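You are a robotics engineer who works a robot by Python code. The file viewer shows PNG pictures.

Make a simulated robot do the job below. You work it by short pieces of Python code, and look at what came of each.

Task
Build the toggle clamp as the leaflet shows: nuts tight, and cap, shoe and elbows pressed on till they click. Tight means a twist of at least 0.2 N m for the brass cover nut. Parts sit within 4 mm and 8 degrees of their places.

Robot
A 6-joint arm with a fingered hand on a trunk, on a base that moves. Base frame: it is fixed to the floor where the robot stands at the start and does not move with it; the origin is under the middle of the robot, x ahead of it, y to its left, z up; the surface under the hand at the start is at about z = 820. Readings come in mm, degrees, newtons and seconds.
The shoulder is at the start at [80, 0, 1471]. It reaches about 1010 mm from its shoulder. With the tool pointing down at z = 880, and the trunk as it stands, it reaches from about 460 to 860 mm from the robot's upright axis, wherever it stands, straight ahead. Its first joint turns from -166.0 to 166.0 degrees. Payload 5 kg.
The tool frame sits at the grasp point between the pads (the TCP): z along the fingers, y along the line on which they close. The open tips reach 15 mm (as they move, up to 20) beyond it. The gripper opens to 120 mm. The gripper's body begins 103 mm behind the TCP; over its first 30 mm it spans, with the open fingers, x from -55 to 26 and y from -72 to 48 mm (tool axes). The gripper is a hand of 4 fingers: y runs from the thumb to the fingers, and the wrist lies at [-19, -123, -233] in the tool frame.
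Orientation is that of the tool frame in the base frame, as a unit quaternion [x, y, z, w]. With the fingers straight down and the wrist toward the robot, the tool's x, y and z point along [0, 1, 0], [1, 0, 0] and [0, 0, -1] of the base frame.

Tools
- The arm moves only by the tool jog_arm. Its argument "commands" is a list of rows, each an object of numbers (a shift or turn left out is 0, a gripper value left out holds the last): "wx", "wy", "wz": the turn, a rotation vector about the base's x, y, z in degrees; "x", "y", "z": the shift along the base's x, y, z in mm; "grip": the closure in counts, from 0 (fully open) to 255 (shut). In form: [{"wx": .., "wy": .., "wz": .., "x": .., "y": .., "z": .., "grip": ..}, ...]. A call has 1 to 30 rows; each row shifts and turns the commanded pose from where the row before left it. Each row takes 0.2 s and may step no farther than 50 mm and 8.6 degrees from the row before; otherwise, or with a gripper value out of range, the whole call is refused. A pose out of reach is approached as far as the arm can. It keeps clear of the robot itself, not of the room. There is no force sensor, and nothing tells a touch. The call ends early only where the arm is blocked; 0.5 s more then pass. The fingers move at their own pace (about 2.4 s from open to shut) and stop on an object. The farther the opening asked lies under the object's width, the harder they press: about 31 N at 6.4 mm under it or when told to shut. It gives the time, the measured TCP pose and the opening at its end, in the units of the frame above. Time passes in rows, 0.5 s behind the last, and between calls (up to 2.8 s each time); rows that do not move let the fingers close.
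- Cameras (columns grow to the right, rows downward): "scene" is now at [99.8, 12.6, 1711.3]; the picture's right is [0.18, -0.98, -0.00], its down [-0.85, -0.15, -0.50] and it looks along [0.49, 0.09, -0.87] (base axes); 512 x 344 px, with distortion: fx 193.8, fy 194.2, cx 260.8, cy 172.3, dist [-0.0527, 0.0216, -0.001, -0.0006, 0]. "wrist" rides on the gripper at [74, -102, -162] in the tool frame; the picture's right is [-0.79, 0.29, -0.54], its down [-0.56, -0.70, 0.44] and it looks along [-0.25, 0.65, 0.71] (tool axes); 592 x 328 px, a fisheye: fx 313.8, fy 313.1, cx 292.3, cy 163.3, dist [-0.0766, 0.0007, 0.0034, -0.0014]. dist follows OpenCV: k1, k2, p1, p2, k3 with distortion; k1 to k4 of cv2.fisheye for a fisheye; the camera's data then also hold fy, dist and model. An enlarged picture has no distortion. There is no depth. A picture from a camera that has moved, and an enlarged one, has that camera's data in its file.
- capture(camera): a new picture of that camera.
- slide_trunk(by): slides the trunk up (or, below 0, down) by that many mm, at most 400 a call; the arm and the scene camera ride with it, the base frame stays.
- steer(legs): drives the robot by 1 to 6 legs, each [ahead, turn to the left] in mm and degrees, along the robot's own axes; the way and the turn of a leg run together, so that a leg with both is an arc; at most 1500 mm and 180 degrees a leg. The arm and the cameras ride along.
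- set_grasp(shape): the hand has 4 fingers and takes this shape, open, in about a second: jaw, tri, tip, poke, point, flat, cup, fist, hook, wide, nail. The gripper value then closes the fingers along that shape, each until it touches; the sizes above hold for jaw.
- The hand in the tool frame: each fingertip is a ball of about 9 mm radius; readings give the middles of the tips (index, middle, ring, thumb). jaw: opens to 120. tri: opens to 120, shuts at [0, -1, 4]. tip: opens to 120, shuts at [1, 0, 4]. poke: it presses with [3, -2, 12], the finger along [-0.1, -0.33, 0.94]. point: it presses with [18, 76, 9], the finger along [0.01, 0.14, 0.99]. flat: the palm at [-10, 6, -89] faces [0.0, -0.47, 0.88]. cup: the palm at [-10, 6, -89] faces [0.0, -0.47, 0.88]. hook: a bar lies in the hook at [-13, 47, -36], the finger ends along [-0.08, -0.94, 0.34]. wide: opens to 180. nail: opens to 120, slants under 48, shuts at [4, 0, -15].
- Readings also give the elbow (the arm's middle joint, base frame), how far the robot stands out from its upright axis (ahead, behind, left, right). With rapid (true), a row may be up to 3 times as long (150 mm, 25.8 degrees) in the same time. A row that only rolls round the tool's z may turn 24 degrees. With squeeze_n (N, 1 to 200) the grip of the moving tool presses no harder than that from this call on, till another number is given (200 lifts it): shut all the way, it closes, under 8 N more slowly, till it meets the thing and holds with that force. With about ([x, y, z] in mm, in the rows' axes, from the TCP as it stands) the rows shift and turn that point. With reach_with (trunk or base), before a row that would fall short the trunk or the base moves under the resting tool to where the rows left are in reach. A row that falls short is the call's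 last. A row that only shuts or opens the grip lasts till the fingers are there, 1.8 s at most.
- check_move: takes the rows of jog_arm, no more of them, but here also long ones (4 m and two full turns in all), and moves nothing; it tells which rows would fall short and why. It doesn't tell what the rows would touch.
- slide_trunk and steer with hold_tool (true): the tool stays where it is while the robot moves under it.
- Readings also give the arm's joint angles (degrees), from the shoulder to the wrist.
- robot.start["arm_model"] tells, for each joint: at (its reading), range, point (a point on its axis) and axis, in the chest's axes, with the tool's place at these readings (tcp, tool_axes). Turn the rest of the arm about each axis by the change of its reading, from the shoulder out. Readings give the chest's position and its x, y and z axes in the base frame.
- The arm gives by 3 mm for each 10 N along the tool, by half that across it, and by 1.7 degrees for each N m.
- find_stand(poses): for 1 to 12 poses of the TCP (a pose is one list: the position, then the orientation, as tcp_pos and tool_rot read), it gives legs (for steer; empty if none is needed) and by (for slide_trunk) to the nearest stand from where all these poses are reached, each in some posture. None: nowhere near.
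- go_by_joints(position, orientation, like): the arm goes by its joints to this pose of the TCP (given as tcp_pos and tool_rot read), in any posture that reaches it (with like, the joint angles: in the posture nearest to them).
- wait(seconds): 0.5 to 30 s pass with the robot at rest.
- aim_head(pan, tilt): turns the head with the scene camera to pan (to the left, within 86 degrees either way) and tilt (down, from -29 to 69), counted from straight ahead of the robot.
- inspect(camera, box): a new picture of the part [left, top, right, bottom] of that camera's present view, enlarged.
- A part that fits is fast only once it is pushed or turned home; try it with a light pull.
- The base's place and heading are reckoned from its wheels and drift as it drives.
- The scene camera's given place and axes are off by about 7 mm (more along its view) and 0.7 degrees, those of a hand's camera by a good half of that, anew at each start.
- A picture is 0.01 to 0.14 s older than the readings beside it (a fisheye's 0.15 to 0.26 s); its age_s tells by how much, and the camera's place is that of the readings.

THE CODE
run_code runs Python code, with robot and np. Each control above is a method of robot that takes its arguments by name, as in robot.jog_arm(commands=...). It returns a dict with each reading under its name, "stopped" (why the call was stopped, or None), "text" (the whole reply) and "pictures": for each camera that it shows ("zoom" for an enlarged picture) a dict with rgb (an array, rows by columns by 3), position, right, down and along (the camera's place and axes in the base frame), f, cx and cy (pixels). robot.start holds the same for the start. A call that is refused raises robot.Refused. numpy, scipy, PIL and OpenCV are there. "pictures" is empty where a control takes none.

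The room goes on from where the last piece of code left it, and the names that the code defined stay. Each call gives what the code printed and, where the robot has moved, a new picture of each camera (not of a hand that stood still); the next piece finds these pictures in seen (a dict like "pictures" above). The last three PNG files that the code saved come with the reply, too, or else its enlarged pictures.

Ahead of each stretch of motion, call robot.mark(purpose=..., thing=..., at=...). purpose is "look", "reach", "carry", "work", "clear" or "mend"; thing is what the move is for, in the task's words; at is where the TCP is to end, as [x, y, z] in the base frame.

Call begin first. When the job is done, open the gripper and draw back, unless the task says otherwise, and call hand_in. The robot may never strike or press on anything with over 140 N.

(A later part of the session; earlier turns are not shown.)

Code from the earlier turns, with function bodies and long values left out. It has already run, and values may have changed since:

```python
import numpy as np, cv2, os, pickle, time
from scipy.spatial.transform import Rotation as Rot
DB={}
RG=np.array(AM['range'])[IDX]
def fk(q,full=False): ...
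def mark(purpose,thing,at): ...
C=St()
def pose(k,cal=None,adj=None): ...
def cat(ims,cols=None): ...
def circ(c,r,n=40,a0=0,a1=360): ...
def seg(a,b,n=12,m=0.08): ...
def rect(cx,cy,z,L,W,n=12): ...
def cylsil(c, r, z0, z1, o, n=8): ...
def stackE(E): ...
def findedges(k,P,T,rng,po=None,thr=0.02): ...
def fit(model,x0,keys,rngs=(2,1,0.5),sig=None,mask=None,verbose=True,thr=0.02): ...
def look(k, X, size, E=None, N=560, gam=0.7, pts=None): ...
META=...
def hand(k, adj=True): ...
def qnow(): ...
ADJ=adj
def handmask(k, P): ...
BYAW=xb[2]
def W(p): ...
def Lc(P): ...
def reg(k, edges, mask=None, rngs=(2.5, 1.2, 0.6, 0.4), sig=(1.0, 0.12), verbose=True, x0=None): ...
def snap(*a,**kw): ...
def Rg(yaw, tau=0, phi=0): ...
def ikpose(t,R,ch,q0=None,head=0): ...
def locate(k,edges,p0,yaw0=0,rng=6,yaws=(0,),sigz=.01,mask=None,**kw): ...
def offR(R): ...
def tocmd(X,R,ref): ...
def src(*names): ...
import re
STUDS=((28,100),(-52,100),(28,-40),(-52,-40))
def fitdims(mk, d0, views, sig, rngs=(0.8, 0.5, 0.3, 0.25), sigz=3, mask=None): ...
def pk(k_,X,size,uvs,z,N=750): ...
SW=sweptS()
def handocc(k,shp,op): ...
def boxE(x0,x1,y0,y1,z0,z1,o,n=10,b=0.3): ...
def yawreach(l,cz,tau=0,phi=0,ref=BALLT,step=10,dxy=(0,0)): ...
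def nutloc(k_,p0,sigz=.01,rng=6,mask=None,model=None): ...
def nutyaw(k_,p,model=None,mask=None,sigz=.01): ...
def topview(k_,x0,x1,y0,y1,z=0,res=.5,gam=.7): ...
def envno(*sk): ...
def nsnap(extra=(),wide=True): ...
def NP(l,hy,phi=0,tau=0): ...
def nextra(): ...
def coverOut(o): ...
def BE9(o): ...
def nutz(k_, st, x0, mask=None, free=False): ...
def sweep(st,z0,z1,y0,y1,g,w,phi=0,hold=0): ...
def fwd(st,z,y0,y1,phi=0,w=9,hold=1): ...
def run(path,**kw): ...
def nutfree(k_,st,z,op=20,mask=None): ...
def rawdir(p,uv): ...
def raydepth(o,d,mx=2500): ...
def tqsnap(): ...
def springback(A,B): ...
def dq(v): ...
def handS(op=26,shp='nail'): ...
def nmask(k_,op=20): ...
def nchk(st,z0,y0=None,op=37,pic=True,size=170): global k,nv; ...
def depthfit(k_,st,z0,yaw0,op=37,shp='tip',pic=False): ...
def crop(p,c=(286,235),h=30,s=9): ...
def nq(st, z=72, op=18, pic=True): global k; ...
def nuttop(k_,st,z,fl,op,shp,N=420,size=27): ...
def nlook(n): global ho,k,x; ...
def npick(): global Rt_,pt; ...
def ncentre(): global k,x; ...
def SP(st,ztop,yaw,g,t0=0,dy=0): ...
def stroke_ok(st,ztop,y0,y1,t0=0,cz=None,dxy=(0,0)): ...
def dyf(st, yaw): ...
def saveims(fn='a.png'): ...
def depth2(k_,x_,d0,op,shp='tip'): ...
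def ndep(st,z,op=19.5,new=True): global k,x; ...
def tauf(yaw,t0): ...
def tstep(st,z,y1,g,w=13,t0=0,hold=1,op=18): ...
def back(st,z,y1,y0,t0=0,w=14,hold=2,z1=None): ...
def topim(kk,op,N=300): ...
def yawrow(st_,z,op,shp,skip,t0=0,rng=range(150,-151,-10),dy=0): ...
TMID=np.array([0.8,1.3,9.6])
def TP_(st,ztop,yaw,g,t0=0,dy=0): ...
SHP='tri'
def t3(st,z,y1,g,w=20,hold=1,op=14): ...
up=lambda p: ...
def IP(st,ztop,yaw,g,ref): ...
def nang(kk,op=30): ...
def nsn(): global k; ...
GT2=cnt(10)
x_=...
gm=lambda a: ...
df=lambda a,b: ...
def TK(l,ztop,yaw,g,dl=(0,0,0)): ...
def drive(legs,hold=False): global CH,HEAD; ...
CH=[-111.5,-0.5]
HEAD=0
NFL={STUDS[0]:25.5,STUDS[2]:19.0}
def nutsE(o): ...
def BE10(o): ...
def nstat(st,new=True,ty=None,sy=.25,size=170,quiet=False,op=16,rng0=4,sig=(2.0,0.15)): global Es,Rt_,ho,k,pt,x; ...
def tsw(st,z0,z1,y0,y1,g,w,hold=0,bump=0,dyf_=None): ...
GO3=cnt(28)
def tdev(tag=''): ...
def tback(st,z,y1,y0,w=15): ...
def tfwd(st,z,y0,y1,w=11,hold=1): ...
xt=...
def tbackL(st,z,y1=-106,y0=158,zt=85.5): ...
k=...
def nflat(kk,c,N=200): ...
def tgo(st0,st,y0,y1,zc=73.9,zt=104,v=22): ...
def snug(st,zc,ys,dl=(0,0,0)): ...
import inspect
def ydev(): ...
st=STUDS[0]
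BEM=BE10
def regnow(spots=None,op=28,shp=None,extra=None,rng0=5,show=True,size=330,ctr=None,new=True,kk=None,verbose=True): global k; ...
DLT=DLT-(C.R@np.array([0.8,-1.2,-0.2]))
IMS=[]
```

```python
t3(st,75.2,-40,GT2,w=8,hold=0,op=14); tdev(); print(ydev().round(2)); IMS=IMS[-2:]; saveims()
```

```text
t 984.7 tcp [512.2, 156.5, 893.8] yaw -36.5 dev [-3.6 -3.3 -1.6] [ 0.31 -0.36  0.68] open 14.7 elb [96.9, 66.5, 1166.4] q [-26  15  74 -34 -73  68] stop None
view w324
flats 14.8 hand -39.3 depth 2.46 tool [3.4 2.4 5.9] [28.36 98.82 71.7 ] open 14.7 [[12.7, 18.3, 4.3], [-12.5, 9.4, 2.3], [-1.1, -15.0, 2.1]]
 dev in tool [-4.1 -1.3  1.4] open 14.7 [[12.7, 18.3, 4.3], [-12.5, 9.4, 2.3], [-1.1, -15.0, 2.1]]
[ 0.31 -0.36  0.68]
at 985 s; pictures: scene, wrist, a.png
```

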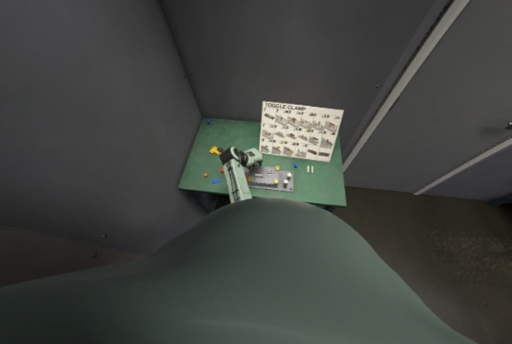

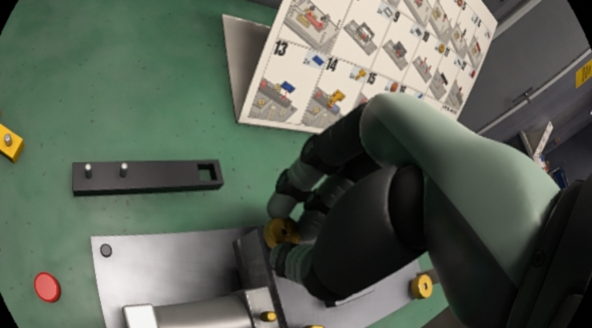

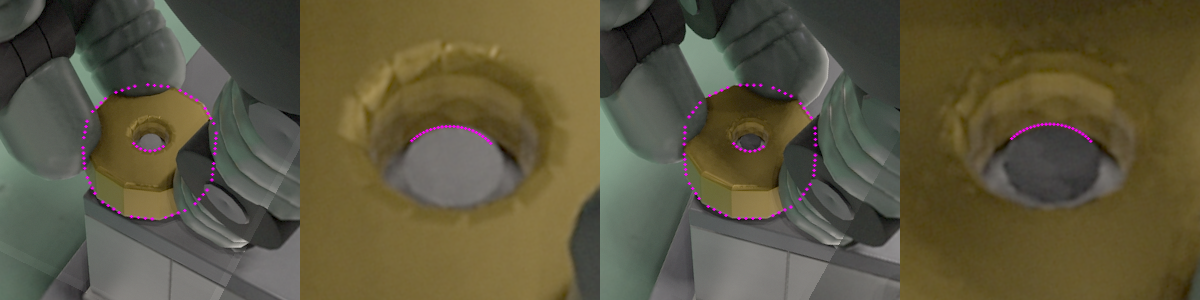

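```python
NFL[STUDS[0]]=14.8
mark('clear','brass cover nut',W((*st,100)))
r=run([(C.p,C.R,GO3)]); print(ydev().round(2))
SPA=[(W((98,178,10)),170),(W((98,124,12)),55),(W((98,220,15)),70),(W((8,271,8)),50),(W((140,345,8)),100),(W((-26,206,58)),90),(W((-26,121,58)),70),(W((28,-40,62)),60),(W((20,200,5)),120),(W((28,100,62)),60)]
E=regnow(SPA,ctr=(40,170,20),size=330); kA=k
cat([look(k,W((98,178,10)),160,[],N=1000,gam=.5)]).save('b.png')
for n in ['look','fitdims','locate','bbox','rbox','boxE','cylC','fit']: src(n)
```

```text
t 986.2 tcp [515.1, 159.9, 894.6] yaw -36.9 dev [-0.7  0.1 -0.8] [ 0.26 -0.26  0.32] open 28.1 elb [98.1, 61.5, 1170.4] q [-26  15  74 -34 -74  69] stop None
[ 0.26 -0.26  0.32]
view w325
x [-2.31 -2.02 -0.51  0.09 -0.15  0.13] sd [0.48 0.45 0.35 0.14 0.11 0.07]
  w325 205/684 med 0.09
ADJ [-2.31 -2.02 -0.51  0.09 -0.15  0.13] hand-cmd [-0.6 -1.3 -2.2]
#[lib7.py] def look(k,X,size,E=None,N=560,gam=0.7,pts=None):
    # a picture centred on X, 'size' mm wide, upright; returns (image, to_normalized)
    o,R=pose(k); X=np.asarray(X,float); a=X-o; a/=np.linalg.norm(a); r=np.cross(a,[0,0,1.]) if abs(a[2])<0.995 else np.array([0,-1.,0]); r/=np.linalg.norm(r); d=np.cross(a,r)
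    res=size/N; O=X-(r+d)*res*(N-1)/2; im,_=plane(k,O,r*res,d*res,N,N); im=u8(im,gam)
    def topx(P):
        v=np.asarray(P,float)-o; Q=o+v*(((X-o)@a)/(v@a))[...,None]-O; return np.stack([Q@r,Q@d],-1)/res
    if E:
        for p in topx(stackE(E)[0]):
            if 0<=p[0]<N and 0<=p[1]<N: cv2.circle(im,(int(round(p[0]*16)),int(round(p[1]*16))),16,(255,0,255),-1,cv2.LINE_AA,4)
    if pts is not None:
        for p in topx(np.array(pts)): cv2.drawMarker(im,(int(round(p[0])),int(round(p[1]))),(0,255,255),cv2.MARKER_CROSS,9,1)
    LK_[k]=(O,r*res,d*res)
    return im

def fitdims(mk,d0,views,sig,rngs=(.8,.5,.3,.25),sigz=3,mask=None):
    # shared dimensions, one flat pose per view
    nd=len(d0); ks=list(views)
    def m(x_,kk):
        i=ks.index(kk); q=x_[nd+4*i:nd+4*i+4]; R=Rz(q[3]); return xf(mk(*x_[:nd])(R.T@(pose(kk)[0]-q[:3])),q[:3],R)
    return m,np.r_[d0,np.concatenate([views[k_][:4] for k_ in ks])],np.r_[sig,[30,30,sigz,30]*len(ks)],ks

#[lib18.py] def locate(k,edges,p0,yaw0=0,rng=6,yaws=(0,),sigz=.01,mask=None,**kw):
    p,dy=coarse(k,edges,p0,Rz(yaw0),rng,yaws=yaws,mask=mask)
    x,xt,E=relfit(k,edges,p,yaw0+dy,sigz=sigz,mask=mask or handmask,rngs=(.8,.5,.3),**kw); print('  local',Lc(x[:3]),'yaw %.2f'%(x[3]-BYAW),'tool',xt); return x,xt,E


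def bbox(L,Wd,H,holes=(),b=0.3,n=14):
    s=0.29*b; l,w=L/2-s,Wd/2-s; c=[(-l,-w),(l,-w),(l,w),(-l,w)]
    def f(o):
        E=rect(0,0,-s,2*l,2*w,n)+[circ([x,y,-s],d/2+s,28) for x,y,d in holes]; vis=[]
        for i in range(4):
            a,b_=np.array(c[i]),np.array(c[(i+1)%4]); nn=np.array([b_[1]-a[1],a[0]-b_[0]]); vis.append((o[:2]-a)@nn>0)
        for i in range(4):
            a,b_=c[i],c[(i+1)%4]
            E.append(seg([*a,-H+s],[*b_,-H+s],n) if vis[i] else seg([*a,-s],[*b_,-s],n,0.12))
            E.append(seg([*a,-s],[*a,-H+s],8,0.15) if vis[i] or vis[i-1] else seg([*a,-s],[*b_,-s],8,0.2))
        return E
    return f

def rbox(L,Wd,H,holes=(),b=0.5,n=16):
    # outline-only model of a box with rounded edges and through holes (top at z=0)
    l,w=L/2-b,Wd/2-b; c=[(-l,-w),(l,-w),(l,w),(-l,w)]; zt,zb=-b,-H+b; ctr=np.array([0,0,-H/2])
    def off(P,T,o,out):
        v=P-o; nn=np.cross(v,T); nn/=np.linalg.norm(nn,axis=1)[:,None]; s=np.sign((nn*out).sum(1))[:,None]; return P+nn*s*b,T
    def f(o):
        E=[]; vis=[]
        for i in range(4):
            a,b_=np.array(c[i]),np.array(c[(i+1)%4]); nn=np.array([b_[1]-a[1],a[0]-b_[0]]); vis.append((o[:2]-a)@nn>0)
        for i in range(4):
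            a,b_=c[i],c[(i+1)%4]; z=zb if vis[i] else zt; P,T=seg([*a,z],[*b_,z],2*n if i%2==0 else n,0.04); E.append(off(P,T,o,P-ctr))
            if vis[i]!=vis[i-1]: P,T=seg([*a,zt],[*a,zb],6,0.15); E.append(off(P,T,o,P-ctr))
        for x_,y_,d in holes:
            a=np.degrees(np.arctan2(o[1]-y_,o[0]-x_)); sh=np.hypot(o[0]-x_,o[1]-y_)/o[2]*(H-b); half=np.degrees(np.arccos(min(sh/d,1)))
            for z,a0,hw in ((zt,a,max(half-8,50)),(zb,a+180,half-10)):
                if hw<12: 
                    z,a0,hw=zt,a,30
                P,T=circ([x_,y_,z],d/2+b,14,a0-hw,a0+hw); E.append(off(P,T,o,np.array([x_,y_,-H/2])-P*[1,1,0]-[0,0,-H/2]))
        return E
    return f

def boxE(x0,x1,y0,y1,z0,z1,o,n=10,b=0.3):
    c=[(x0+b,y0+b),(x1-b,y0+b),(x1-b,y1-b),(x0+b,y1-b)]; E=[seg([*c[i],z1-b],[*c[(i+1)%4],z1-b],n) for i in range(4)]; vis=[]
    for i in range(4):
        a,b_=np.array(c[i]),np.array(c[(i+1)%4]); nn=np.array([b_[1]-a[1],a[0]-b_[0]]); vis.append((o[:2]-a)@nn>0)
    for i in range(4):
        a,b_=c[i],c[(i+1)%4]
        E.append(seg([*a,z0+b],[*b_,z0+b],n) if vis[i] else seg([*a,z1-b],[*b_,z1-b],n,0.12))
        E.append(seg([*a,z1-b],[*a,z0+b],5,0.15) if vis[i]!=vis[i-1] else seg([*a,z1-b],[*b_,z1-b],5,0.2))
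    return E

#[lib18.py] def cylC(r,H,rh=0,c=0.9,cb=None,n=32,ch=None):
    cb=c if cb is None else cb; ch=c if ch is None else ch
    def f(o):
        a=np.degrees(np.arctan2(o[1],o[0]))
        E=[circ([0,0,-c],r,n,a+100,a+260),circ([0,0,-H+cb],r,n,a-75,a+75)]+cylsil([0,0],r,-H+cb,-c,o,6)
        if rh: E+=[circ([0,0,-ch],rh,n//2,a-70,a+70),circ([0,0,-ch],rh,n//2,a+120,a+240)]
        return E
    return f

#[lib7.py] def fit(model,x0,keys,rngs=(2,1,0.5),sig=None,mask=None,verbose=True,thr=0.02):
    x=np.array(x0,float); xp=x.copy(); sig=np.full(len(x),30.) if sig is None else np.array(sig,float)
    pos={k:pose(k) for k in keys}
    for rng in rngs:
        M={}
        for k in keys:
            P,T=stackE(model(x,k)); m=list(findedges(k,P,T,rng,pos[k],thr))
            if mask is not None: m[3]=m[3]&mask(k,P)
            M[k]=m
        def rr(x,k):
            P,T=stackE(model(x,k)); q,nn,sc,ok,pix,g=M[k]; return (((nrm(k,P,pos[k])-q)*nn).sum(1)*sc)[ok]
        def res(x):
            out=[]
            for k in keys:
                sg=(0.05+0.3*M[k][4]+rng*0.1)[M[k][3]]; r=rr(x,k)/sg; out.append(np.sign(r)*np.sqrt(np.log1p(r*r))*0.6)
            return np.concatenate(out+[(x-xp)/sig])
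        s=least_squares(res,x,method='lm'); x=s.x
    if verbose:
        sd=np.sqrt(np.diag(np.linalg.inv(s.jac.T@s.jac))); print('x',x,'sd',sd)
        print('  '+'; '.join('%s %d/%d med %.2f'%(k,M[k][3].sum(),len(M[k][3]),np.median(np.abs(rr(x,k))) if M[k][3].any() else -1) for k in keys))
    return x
at 986 s; pictures: scene, wrist, a.png, b.png
```

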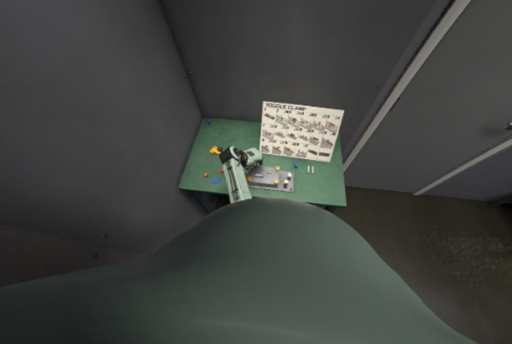

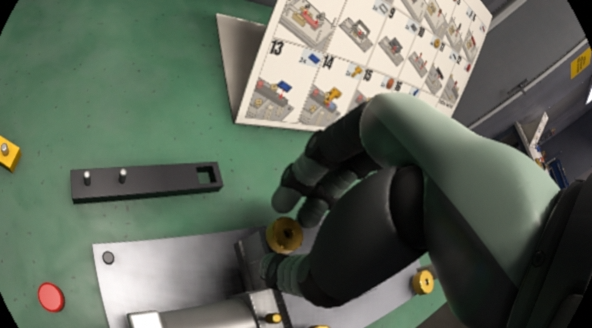

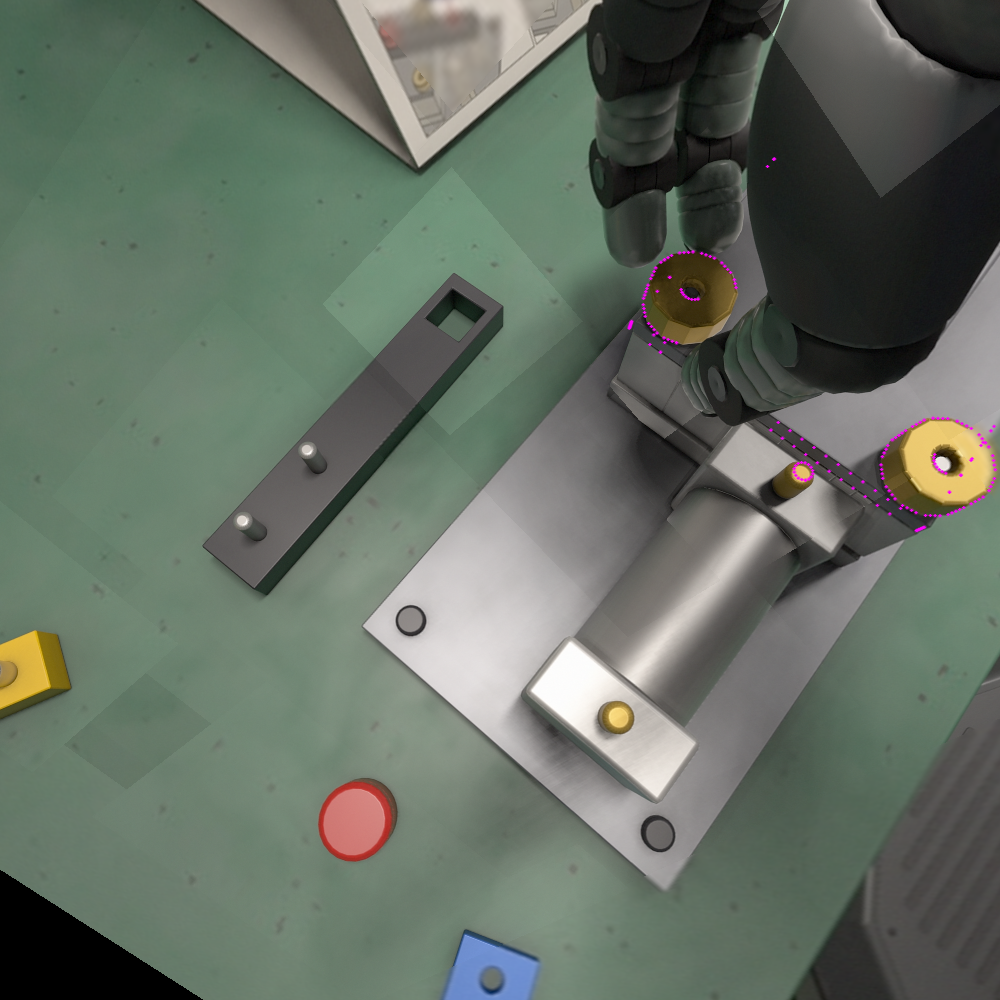

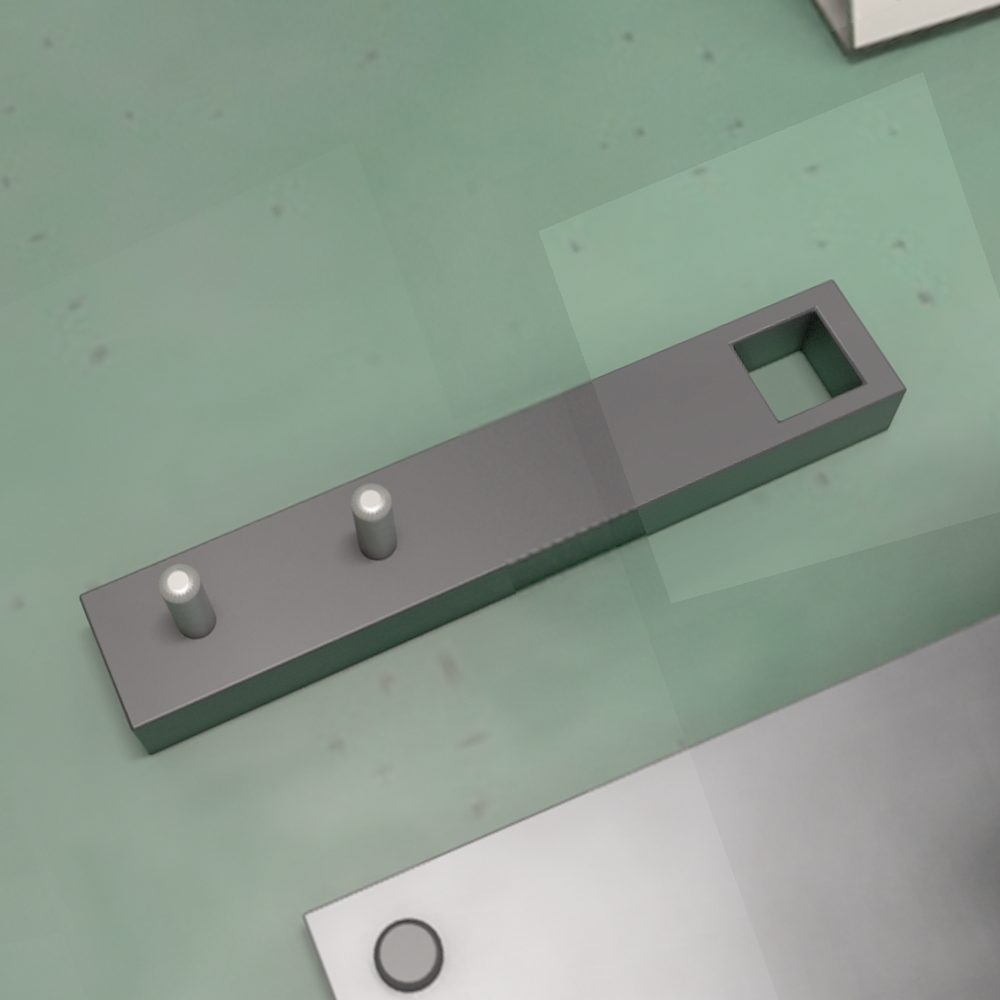

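```python
X0=W((98,178,10))
print('bottom',np.round(pk(kA,X0,160,[(151,754),(888,430),(802,350)],0,N=1000),1))
for z in (12,14,15,16):
    print(z,np.round(pk(kA,X0,160,[(133,727),(905,390),(815,309)],z,N=1000),1)[:,:2].tolist())
z=14
P=np.array(pk(kA,X0,160,[(81,597),(133,727),(905,390),(833,280),(734,346),(815,309),(863,384),(779,421),(197,620),(377,541)],z,N=1000)); print(P.round(1))
for z in (25,28,31,34): print(z,np.round(pk(kA,X0,160,[(177,582),(371,499)],z,N=1000),1)[:,:2].tolist())
```

```text
bottom [[ 83.8 243.1   0. ]
 [ 88.1 110.1   0. ]
 [107.9 116.1   0. ]]
12 [[84.4, 243.2], [88.9, 109.5], [108.6, 115.6]]
14 [[83.7, 243.0], [88.1, 110.4], [107.6, 116.5]]
15 [[83.3, 243.0], [87.7, 110.9], [107.1, 117.0]]
16 [[82.9, 242.9], [87.3, 111.4], [106.6, 117.4]]
[[106.6 244.   14. ]
 [ 83.7 243.   14. ]
 [ 88.1 110.4  14. ]
 [111.5 111.   14. ]
 [106.6 132.2  14. ]
 [107.6 116.5  14. ]
 [ 91.8 116.2  14. ]
 [ 91.2 131.9  14. ]
 [ 95.9 228.9  14. ]
 [ 97.3 199.1  14. ]]
25 [[97.9, 229.4], [99.2, 198.5]]
28 [[96.5, 229.3], [97.7, 198.8]]
31 [[95.1, 229.2], [96.3, 199.1]]
34 [[93.7, 229.1], [94.9, 199.4]]
at 986 s; pictures: none, as the robot has not moved
```

```python
def pinE(x,y,r,z0,z1,o,rt=None,c=1.5,n=14):
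    a=np.degrees(np.arctan2(o[1]-y,o[0]-x))
    E=cylsil([x,y],r,z0+1,z1-c-.5,o,6)+[circ([x,y,z0],r,n,a-70,a+70)]
    if rt: E+=[circ([x,y,z1],rt,n)]
    return E
def armM(w=23.3,e0=13.5,e1=119.3,H=14,h=15.7,p1=75,p2=105,pr=3,ph=15,prt=1.6):
    def f(o):
        E=[(P+[0,0,0],T) for P,T in boxE(-w/2,w/2,-e1,e0,-H,0,o,n=26,b=0.12)]
        E+=rect(0,0,-.1,h,h,10)
        for y in (p1,p2): E+=pinE(0,-y,pr,0,ph,o,prt)
        return E
    return f
AM=armM(); xs={}
for kk in (kA,'w320','w316','w307'):
    try:
        x_,xt,E=locate(kk,AM,W((99.3,124.2,14)),BYAW+181.9,rng=6,yaws=(-1,0,1),sigz=1.5); xs[kk]=x_
    except Exception as e: print(kk,e)
m,x0,sg,ks=fitdims(armM,[23.3,13.5,119.3,14,15.7,75,105,3,15,1.6],xs,[1,1,.05,1,1,1,1,.5,2,.5],sigz=3)
xx=fit(m,x0,ks,rngs=(.8,.5,.3,.25),sig=sg,mask=handmask,thr=.01); AD=xx[:10]; print(AD.round(2))
cat([look(kk,W((98,178,10)),150,m(xx,kk),N=600,gam=.5) for kk in ks]).save('a.png')
```

```text
x [585.67 186.15 831.54 184.72   0.    -0.  ] sd [0.05 0.02 0.07 0.04 0.   0.  ]
  w325 333/348 med 0.11
  local [ 99.02 124.37  15.13] yaw 181.90 tool [64.93 41.27 62.98]
x [585.2  184.47 831.69 184.42   0.    -0.  ] sd [0.26 0.15 0.31 0.08 0.   0.  ]
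  w320 261/348 med 0.09
  local [ 98.47 122.71  15.28] yaw 181.61 tool [-5.75 72.98 62.88]
x [585.23 187.29 832.79 185.28   0.    -0.  ] sd [0.25 0.13 0.23 0.14 0.   0.  ]
  w316 227/348 med 0.07
  local [ 98.64 125.53  16.38] yaw 182.46 tool [-26.21  71.25  62.03]
x [583.09 186.12 831.74 184.71   0.    -0.  ] sd [0.37 0.18 0.34 0.09 0.   0.  ]
  w307 199/348 med 0.03
  local [ 96.44 124.47  15.32] yaw 181.89 tool [-53.71 140.46  97.83]
x [ 23.74  13.64 119.3   13.56  16.27  74.8  104.64   2.95  15.6    2.1  585.88 186.22 831.32 184.86 585.79 184.95 830.77 184.43 585.06 187.33 832.79
 185.25 583.61 186.41 831.18 184.79] sd [0.05 0.06 0.05 0.08 0.08 0.05 0.06 0.02 0.07 0.04 0.07 0.04 0.14 0.03 0.25 0.14 0.3  0.07 0.24 0.13 0.24 0.13 0.43 0.21 0.41 0.08]
  w325 342/348 med 0.03; w320 258/348 med 0.07; w316 229/348 med 0.05; w307 218/348 med 0.03
[ 23.74  13.64 119.3   13.56  16.27  74.8  104.64   2.95  15.6    2.1 ]
at 986 s; pictures: none, as the robot has not moved
```

```python
import os
print(os.getcwd())
im=cat([look(kk,W((98,178,10)),150,m(xx,kk),N=600,gam=.5) for kk in ks[:2]]); im.save('c.png')
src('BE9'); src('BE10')
print([k_ for k_ in DB.keys() if not k_.startswith('w')][-20:])
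```

```text
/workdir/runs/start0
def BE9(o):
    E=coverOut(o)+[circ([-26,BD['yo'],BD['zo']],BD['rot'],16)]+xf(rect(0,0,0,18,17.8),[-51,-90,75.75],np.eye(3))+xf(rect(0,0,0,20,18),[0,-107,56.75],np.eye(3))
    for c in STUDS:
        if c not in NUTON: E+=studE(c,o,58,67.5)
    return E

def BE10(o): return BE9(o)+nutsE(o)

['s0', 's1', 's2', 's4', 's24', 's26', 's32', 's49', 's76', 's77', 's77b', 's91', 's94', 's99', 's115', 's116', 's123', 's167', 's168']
at 986 s; pictures: c.png
```

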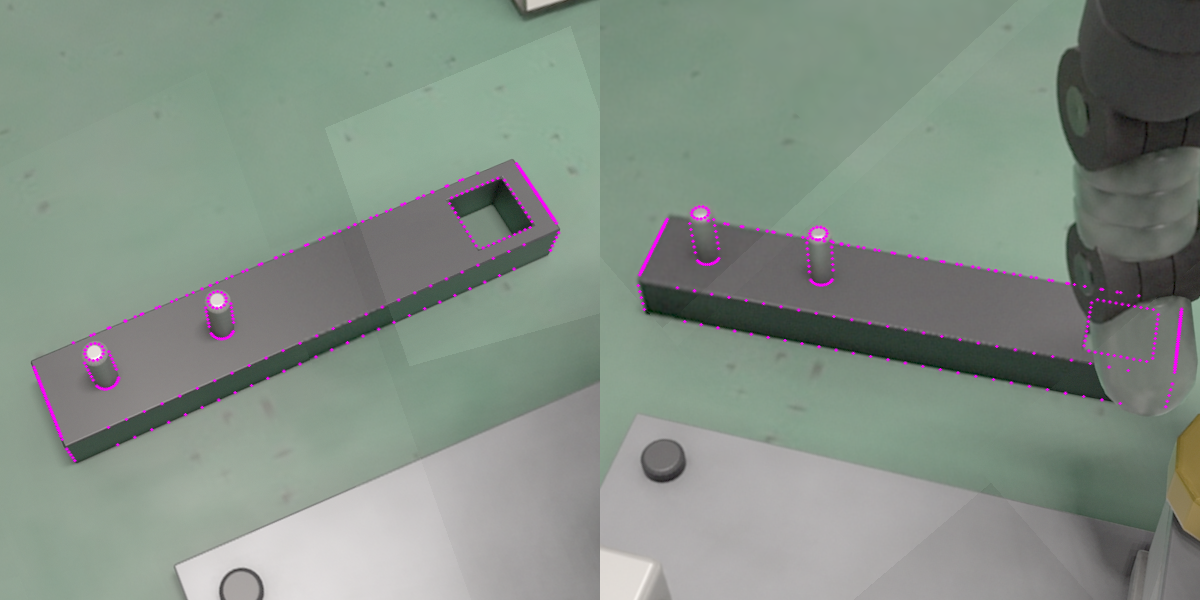

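```python
AD=np.array([23.8,13.7,119.65,13.6,16.3,75,105,2.96,15.65,2.1]); AM=armM(*AD)
xA,xt,E=locate(kA,AM,W((99.3,124.2,14)),BYAW+181.9,rng=2,sigz=1.5)
kz=snap([(xA[:3],30)],wide=False)
im1=look(kz,xA[:3]-[0,0,5],36,None,N=600,gam=.45)
# views of the crank
best=[]
for kk in DB:
    if not kk.startswith('w') or int(re.sub(r'\D','',kk) or 0)<215: continue
    try:
        P=W((0,0,71))[None]; q,nn,sc,ok,pix,g=findedges(kk,P,np.array([[1.,0,0]]),1,pose(kk),0)
        best.append((float(pix[0]),kk,Lc(pose(kk)[0]).round(0).tolist()))
    except Exception as e: pass
print(sorted(best)[:25])
cat([im1]).save('a.png')
```

```text
x [586.2  185.94 830.61 184.85   0.     0.  ] sd [0.04 0.02 0.06 0.03 0.   0.  ]
  w325 341/348 med 0.02
  local [ 99.54 124.14  14.2 ] yaw 182.04 tool [65.07 41.81 63.9 ]
view w326
[(0.099839398526323, 'w264', [-16.0, -157.0, 259.0]), (0.10286894526110728, 'w307', [-176.0, 114.0, 277.0]), (0.10808635388446744, 'w260', [-66.0, 186.0, 277.0]), (0.11415258907449669, 'w325', [-3.0, 222.0, 241.0]), (0.12706707483318225, 'w266', [-14.0, -161.0, 245.0]), (0.12746973815866558, 'w265', [-15.0, -163.0, 257.0]), (0.1953912718399564, 'w280', [52.0, 32.0, 240.0]), (0.19656613649888563, 'w281', [68.0, 1.0, 242.0]), (0.2028698932240429, 'w282', [75.0, -35.0, 242.0]), (0.20328067848789175, 'w279', [27.0, 56.0, 243.0]), (0.20372390978896526, 'w278', [28.0, 57.0, 242.0]), (0.20419223654193755, 'w270', [74.0, -38.0, 243.0]), (0.20423444463057733, 'w271', [74.0, -38.0, 243.0]), (0.2043633085783657, 'w269', [74.0, -39.0, 242.0]), (0.2059049410472538, 'w267', [74.0, -40.0, 244.0]), (0.20693645042118025, 'w268', [73.0, -37.0, 246.0]), (0.2168954440369191, 'w288', [13.0, -8.0, 246.0]), (0.2180808760954212, 'w277', [-2.0, 78.0, 241.0]), (0.22574659738088823, 'w237', [-11.0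, 82.0, 240.0]), (0.22786141771077983, 'w236', [-10.0, 86.0, 240.0]), (0.22834834075930968, 'w287', [11.0, -7.0, 257.0]), (0.22968893356941092, 'w235', [-43.0, 68.0, 240.0]), (0.2324687952394655, 'w216', [104.0, 61.0, 239.0]), (0.23298495860837856, 'w217', [104.0, 60.0, 240.0]), (0.23334935196371412, 'w220', [108.0, 58.0, 239.0])]
at 986 s; pictures: a.png
```

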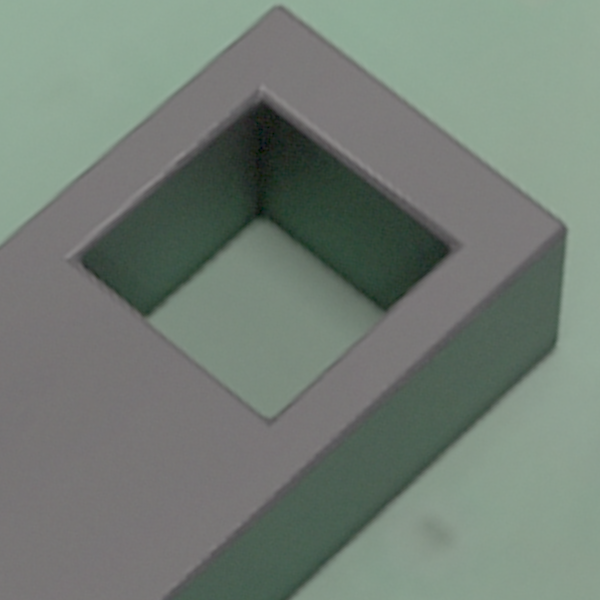

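```python
cat([look(kk,W((0,0,67)),45,None,N=500,gam=.7) for kk in ('w264','w307','w260','w266','w280','w288')],3).save('a.png') if 'n' in inspect.signature(cat).parameters or True else None
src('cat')
```

```text
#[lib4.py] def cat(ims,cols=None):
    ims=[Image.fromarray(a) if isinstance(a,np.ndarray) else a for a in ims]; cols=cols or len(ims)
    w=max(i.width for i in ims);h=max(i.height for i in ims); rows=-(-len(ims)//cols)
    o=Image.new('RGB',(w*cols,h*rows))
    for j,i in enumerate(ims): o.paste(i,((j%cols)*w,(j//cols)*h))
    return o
at 986 s; pictures: a.png
```

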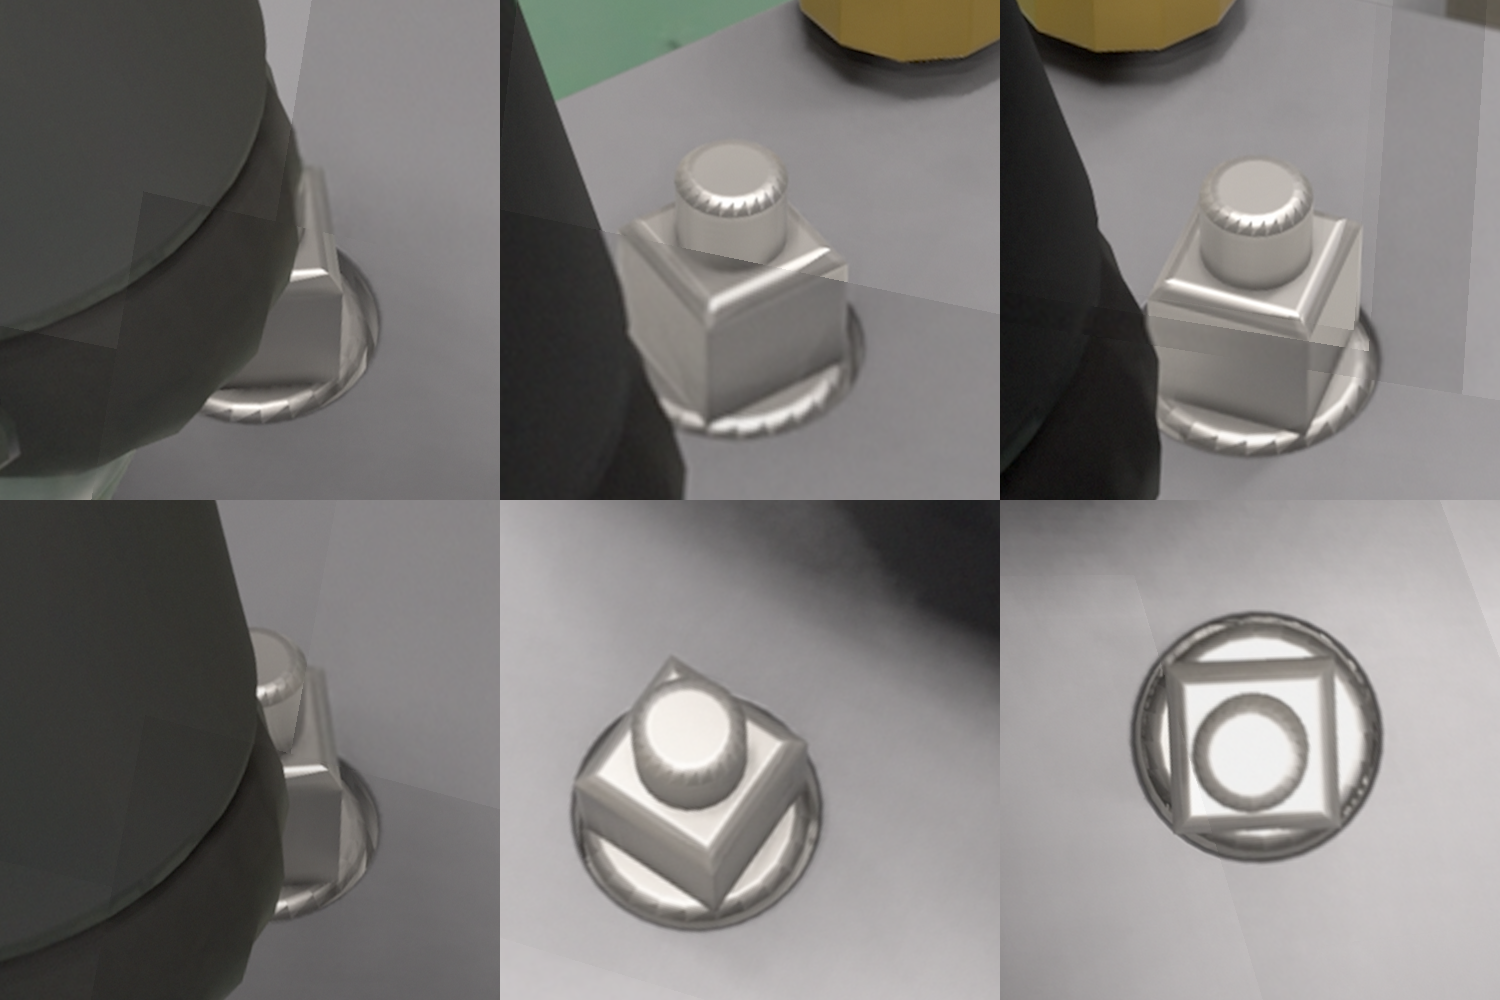

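```python
def crankM(s=15,zs=1.4,rp=5,hp=8,rt=3.7):
    def f(o):
        E=[]; l=s/2; c=[(-l,-l),(l,-l),(l,l),(-l,l)]; vis=[]
        for i in range(4):
            a,b_=np.array(c[i]),np.array(c[(i+1)%4]); nn=np.array([b_[1]-a[1],a[0]-b_[0]]); vis.append((o[:2]-a)@nn>0)
        for i in range(4):
            a,b_=c[i],c[(i+1)%4]
            E.append(seg([*a,-zs],[*b_,-zs],10,.1))
            E.append(seg([*a,-zs-1],[*a,-12],6,.1) if (vis[i] or vis[i-1]) else seg([*a,-zs],[*b_,-zs],6,.2))
        E+=[circ([0,0,hp],rt,16)]
        return E
    return f
xs={}
for kk in ('w288','w287','w280','w307','w281'):
    x_,xt,E=locate(kk,crankM(),W((0,0,71)),BYAW,rng=4,yaws=(-4,-2,0,2,4)); xs[kk]=x_
m,x0,sg,ks=fitdims(crankM,[15,1.4,5,8,3.7],xs,[1,.5,.01,1,.5],sigz=.01)
xx=fit(m,x0,ks,rngs=(.5,.3,.25),sig=sg,mask=handmask,thr=.01); print(xx[:5].round(2),[round(xx[5+4*i+3]-BYAW,2) for i in range(len(ks))])
cat([look(kk,W((0,0,67)),36,m(xx,kk),N=400,gam=.7) for kk in ks],3).save('a.png')
St3=handS(34,'tri')
for cz in (1551,1450,1350,1250):
    print(cz,yawreach((97,200,11),cz,ref=TMID), yawreach((0,-76,68),cz,ref=TMID))
```

```text
x [493.46  56.68 887.41   2.16   0.    -0.  ] sd [0.05 0.04 0.01 0.4  0.   0.  ]
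  w288 76/80 med 0.06
  local [ 0.57 -0.42 71.  ] yaw -0.66 tool [ 73.85 -84.05  11.47]
x [493.18  56.97 887.41   1.76   0.    -0.  ] sd [0.05 0.06 0.01 0.61 0.   0.  ]
  w287 76/80 med 0.11
  local [ 0.3  -0.11 71.  ] yaw -1.05 tool [ 73.44 -84.63  22.11]
x [497.23  53.72 887.41  -0.65   0.    -0.  ] sd [0.07 0.06 0.01 0.5  0.   0.  ]
  w280 77/80 med 0.13
  local [ 4.19 -3.56 71.  ] yaw -3.46 tool [ 41.53 -51.29   5.93]
Traceback (most recent call last):
  File "code435", line 15, in <module>
    x_,xt,E=locate(kk,crankM(),W((0,0,71)),BYAW,rng=4,yaws=(-4,-2,0,2,4)); xs[kk]=x_
            ~~~~~~^^^^^^^^^^^^^^^^^^^^^^^^^^^^^^^^^^^^^^^^^^^^^^^^^^^^^^^
IndexError: tuple index out of range
at 986 s; pictures: none, as the robot has not moved
```

```python
xs={}
for kk in ('w288','w287'):
    x_,xt,E=locate(kk,crankM(),W((0,0,71)),BYAW,rng=4,yaws=(-4,-2,0,2,4)); xs[kk]=x_
m,x0,sg,ks=fitdims(crankM,[15,1.4,5,8,3.7],xs,[1,.01,.01,.01,.5],sigz=.01)
xx=fit(m,x0,ks,rngs=(.5,.3,.25),sig=sg,mask=handmask,thr=.01); print(xx[:5].round(2),[round(xx[5+4*i+3]-BYAW,2) for i in range(len(ks))])
cat([look(kk,W((0,0,67)),36,m(xx,kk),N=500,gam=.7) for kk in ks],2).save('a.png')
St3=handS(34,'tri')
for cz in (1551,1450,1350,1250):
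    print(cz,yawreach((97,200,11),cz,ref=TMID), yawreach((0,-76,68),cz,ref=TMID))
```

```text
x [493.46  56.68 887.41   2.16   0.    -0.  ] sd [0.05 0.04 0.01 0.4  0.   0.  ]
  w288 76/80 med 0.06
  local [ 0.57 -0.42 71.  ] yaw -0.66 tool [ 73.85 -84.05  11.47]
x [493.18  56.97 887.41   1.76   0.    -0.  ] sd [0.05 0.06 0.01 0.61 0.   0.  ]
  w287 76/80 med 0.11
  local [ 0.3  -0.11 71.  ] yaw -1.05 tool [ 73.44 -84.63  22.11]
x [ 14.99   1.4    5.     8.     3.47 493.43  56.67 887.41   2.18 493.13  57.01 887.41   2.66] sd [0.05 0.01 0.01 0.01 0.05 0.05 0.04 0.01 0.38 0.05 0.04 0.01 0.51]
  w288 76/80 med 0.06; w287 75/80 med 0.06
[14.99  1.4   5.    8.    3.47] [np.float64(-0.63), np.float64(-0.16)]
1551 .|.........|......###|#####....|.........| .|...######|#########|#########|##.......|
1450 .|.........|..#######|########.|.........| .|.......##|#########|#########|#........|
1350 .|.........|#########|#########|#........| .|.........|.########|#######..|.........|
1250 .|.........|.########|#########|###......| .|.........|....#####|####.....|.........|
at 986 s; pictures: a.png
```

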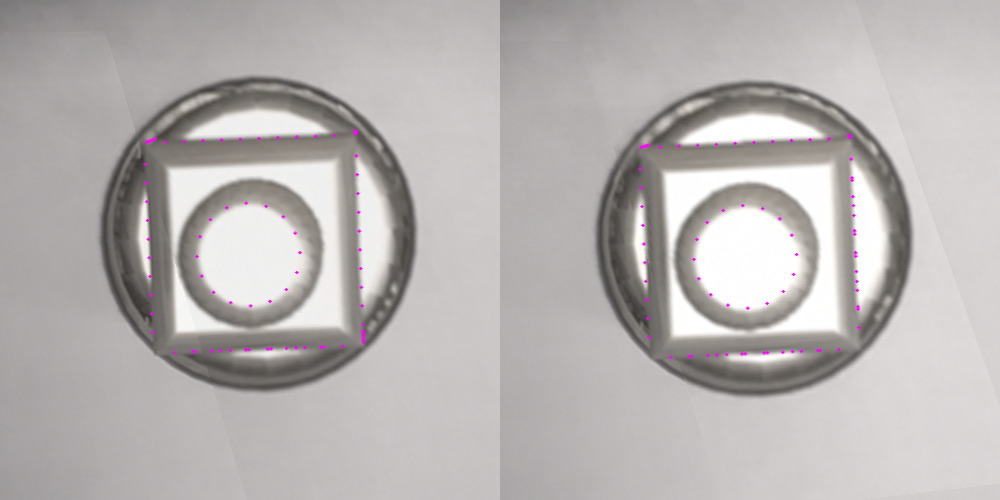

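```python
print({k_:v for k_,v in C.r.items() if k_ not in ('text','pictures','fingertips')})
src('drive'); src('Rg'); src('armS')
def okq(l,yaw,cz,dxy,tau=0,phi=0,ref=TMID):
    R=Rg(yaw+BYAW,tau,phi); t=W(l)-R@ref
    q,e=ikpose(t-offR(R),R,np.array([CH[0]+dxy[0],CH[1]+dxy[1],cz]),head=HEAD)
    ok=e<.1 and np.minimum(q-RG[:,0],RG[:,1]-q)[[1,3,4,5]].min()>2 and 12<q[2]<144 and q[1]>-14
    return ok,q,e
for nm,l,yw in (('pick182',(97,200,11),182),('place0',(0,-76,68),0),('place180',(0,-76,68),179.9),('pick2',(97,200,11),2)):
    print(nm)
    for dy in (200,100,0,-100,-200,-300):
        print('%5d'%dy,' '.join(''.join('#' if okq(l,yw,cz,(dx,dy))[0] else '.' for cz in (1150,1250,1350,1450,1550)) for dx in (0,50,100,150,200,250)))
```

```text
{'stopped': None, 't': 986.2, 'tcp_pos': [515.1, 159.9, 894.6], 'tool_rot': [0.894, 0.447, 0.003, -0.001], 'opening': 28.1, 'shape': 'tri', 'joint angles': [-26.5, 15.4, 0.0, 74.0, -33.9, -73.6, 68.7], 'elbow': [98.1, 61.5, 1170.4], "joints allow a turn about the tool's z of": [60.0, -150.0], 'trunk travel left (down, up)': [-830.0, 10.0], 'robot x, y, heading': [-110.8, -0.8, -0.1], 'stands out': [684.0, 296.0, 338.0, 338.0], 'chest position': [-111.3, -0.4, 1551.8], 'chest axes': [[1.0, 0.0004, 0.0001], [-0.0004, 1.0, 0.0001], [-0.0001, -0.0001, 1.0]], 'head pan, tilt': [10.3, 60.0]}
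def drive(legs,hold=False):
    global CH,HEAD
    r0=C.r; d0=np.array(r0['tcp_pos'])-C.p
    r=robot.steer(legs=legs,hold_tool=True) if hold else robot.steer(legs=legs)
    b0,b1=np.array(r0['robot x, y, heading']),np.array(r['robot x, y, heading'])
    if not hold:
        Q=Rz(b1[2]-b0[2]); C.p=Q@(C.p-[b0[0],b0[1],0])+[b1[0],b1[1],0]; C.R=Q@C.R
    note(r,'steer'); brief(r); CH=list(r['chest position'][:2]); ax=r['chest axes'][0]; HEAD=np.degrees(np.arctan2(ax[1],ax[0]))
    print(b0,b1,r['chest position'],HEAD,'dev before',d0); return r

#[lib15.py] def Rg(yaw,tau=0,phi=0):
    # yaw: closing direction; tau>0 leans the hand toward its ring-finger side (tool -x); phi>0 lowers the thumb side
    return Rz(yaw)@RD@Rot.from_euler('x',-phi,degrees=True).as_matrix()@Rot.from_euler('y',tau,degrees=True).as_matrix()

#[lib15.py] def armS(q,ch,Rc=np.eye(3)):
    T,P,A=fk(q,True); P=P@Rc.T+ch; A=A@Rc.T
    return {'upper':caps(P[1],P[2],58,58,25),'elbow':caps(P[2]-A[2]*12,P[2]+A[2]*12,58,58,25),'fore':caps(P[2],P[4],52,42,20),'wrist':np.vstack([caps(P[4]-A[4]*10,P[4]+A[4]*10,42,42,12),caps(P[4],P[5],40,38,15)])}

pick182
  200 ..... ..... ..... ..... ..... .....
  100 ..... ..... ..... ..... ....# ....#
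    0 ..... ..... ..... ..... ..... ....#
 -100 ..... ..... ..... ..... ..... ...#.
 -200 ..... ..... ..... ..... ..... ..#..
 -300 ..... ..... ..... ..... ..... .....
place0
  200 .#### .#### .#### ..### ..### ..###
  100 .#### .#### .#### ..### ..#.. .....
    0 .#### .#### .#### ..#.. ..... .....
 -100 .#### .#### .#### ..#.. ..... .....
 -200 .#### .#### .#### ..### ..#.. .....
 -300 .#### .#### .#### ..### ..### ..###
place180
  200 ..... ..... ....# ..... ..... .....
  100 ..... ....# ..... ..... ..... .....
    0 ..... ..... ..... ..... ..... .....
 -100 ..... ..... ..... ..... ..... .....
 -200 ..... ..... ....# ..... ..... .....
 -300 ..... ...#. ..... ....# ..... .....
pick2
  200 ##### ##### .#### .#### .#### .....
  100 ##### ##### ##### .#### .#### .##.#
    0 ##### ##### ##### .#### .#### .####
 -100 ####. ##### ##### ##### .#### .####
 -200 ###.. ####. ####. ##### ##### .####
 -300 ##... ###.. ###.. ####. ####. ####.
at 986 s; pictures: none, as the robot has not moved
```

```python
last=None
for kk in META:
    r_=META[kk].get('r',META[kk])
    b=r_.get('robot x, y, heading') if isinstance(r_,dict) else None
    if b is not None and (last is None or np.abs(np.array(b)-last).max()>8): print(kk,b,r_.get('stands out'),r_.get('chest position')); last=np.array(b)
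print(RG)
q=qnow(); T,P,A=fk(q,True); print(np.round(P,1),np.linalg.norm(P[2]-P[1]),np.linalg.norm(P[4]-P[2]))
def poseL(l,yaw,tau=0,phi=0,ref=TMID):
    R=Rg(yaw+BYAW,tau,phi); return list(np.round(tocmd(W(l),R,ref),1))+list(Rot.from_matrix(R).as_quat())
for nm,ps in (('pick182',[poseL((97,200,11),182),poseL((97,200,111),182)]),('place180',[poseL((0,-76,68),180),poseL((0,-76,100),180)]),('pick2+place180',[poseL((97,200,11),2),poseL((0,-76,68),180),poseL((0,-76,100),180)]),('pick182+place0',[poseL((97,200,11),182),poseL((0,-76,68),0),poseL((0,-76,100),0)])):
    try:
        r=robot.find_stand(poses=[[float(v) for v in p] for p in ps]); print(nm,r['text'][:400])
    except Exception as e: print(nm,e)
```

```text
w3 [1.7, -0.5, 0.2] [659.0, 296.0, 394.0, 338.0] [-0.1, 1.3, 1470.4]
w264 [-110.8, -0.8, -0.1] [727.0, 296.0, 338.0, 338.0] [-109.7, -0.2, 1550.5]
[[-164.  164.]
 [ -66.  124.]
 [   2.  147.]
 [-164.  164.]
 [-115.  115.]
 [-172.  172.]]
[[  79.8    0.1  105.1]
 [  79.9    0.2    0.1]
 [ 210.    65.  -382.1]
 [ 307.   113.3 -421.9]
 [ 513.8  216.4 -424.3]
 [ 547.8  191.5 -480.3]] 408.93367432873515 342.06540440667
pick182 legs: None
by: None
place180 legs: None
by: None
pick2+place180 legs: None
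by: None
pick182+place0 legs: [[0.0, 11.3], [382.4, 0.0], [0.0, -11.3]]
by: 0.0
at 986 s; pictures: scene, wrist
```

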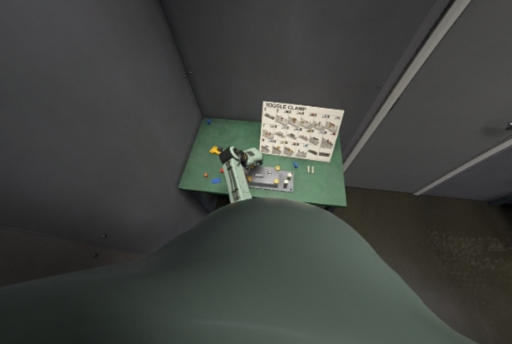

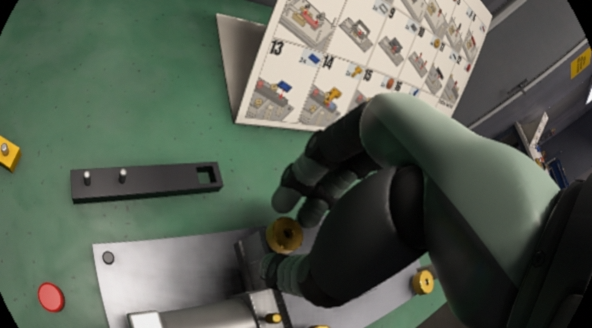

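```python
czs=np.arange(1200,1561,40); print(czs)
for nm,l,yw in (('pick92',(98,177,11),92),('pick92up',(98,177,120),80),('place-90',(0,-53,68),-90),('place-90up',(0,-53,110),-90),('pick-88',(98,177,11),-88),('place90',(0,-53,68),90),('place90up',(0,-53,110),90)):
    print('%11s'%nm,'  '.join(''.join('#' if okq(l,yw,cz,(dx,0))[0] else '.' for cz in czs) for dx in (0,40,80,110)))
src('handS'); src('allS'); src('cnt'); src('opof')
print({n:s.shape for n,s in SW.items()})
```

```text
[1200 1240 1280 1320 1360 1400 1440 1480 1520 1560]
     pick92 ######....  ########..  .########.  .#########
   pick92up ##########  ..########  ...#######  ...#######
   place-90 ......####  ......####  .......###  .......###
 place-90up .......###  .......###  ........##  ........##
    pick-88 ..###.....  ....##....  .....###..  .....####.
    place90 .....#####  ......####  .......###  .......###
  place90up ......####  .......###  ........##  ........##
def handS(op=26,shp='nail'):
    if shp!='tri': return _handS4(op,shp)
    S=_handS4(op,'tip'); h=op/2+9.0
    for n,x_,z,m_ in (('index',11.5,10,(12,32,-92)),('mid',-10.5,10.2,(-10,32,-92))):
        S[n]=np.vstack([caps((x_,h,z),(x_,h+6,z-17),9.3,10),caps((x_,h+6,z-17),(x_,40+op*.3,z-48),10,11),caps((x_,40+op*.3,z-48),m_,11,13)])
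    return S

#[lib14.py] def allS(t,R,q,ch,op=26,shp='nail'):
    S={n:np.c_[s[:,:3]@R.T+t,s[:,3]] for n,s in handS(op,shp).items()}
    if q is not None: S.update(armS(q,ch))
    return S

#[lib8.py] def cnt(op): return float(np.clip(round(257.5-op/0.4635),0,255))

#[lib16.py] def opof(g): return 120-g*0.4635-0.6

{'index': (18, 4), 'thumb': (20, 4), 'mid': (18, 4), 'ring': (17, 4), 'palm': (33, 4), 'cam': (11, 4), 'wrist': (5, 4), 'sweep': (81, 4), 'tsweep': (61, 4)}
at 986 s; pictures: none, as the robot has not moved
```

```python
ims=[look('w307',W((8,271,6)),45,None,N=480),look('w307',W((-55,293,3)),90,None,N=480),look('w307',W((-30,357,8)),45,None,N=480),look('w307',W((140,345,8)),100,None,N=480),
 look('w320',W((8,271,6)),45,None,N=480),look('w320',W((-55,293,3)),90,None,N=480),look('w320',W((-30,357,8)),45,None,N=480),look(kA,W((140,345,8)),100,None,N=480)]
cat(ims,4).save('a.png')
cat([topview('w320',-120,220,100,420,z=5,res=.4)]).save('b.png')
```

```text
at 986 s; pictures: a.png, b.png
```

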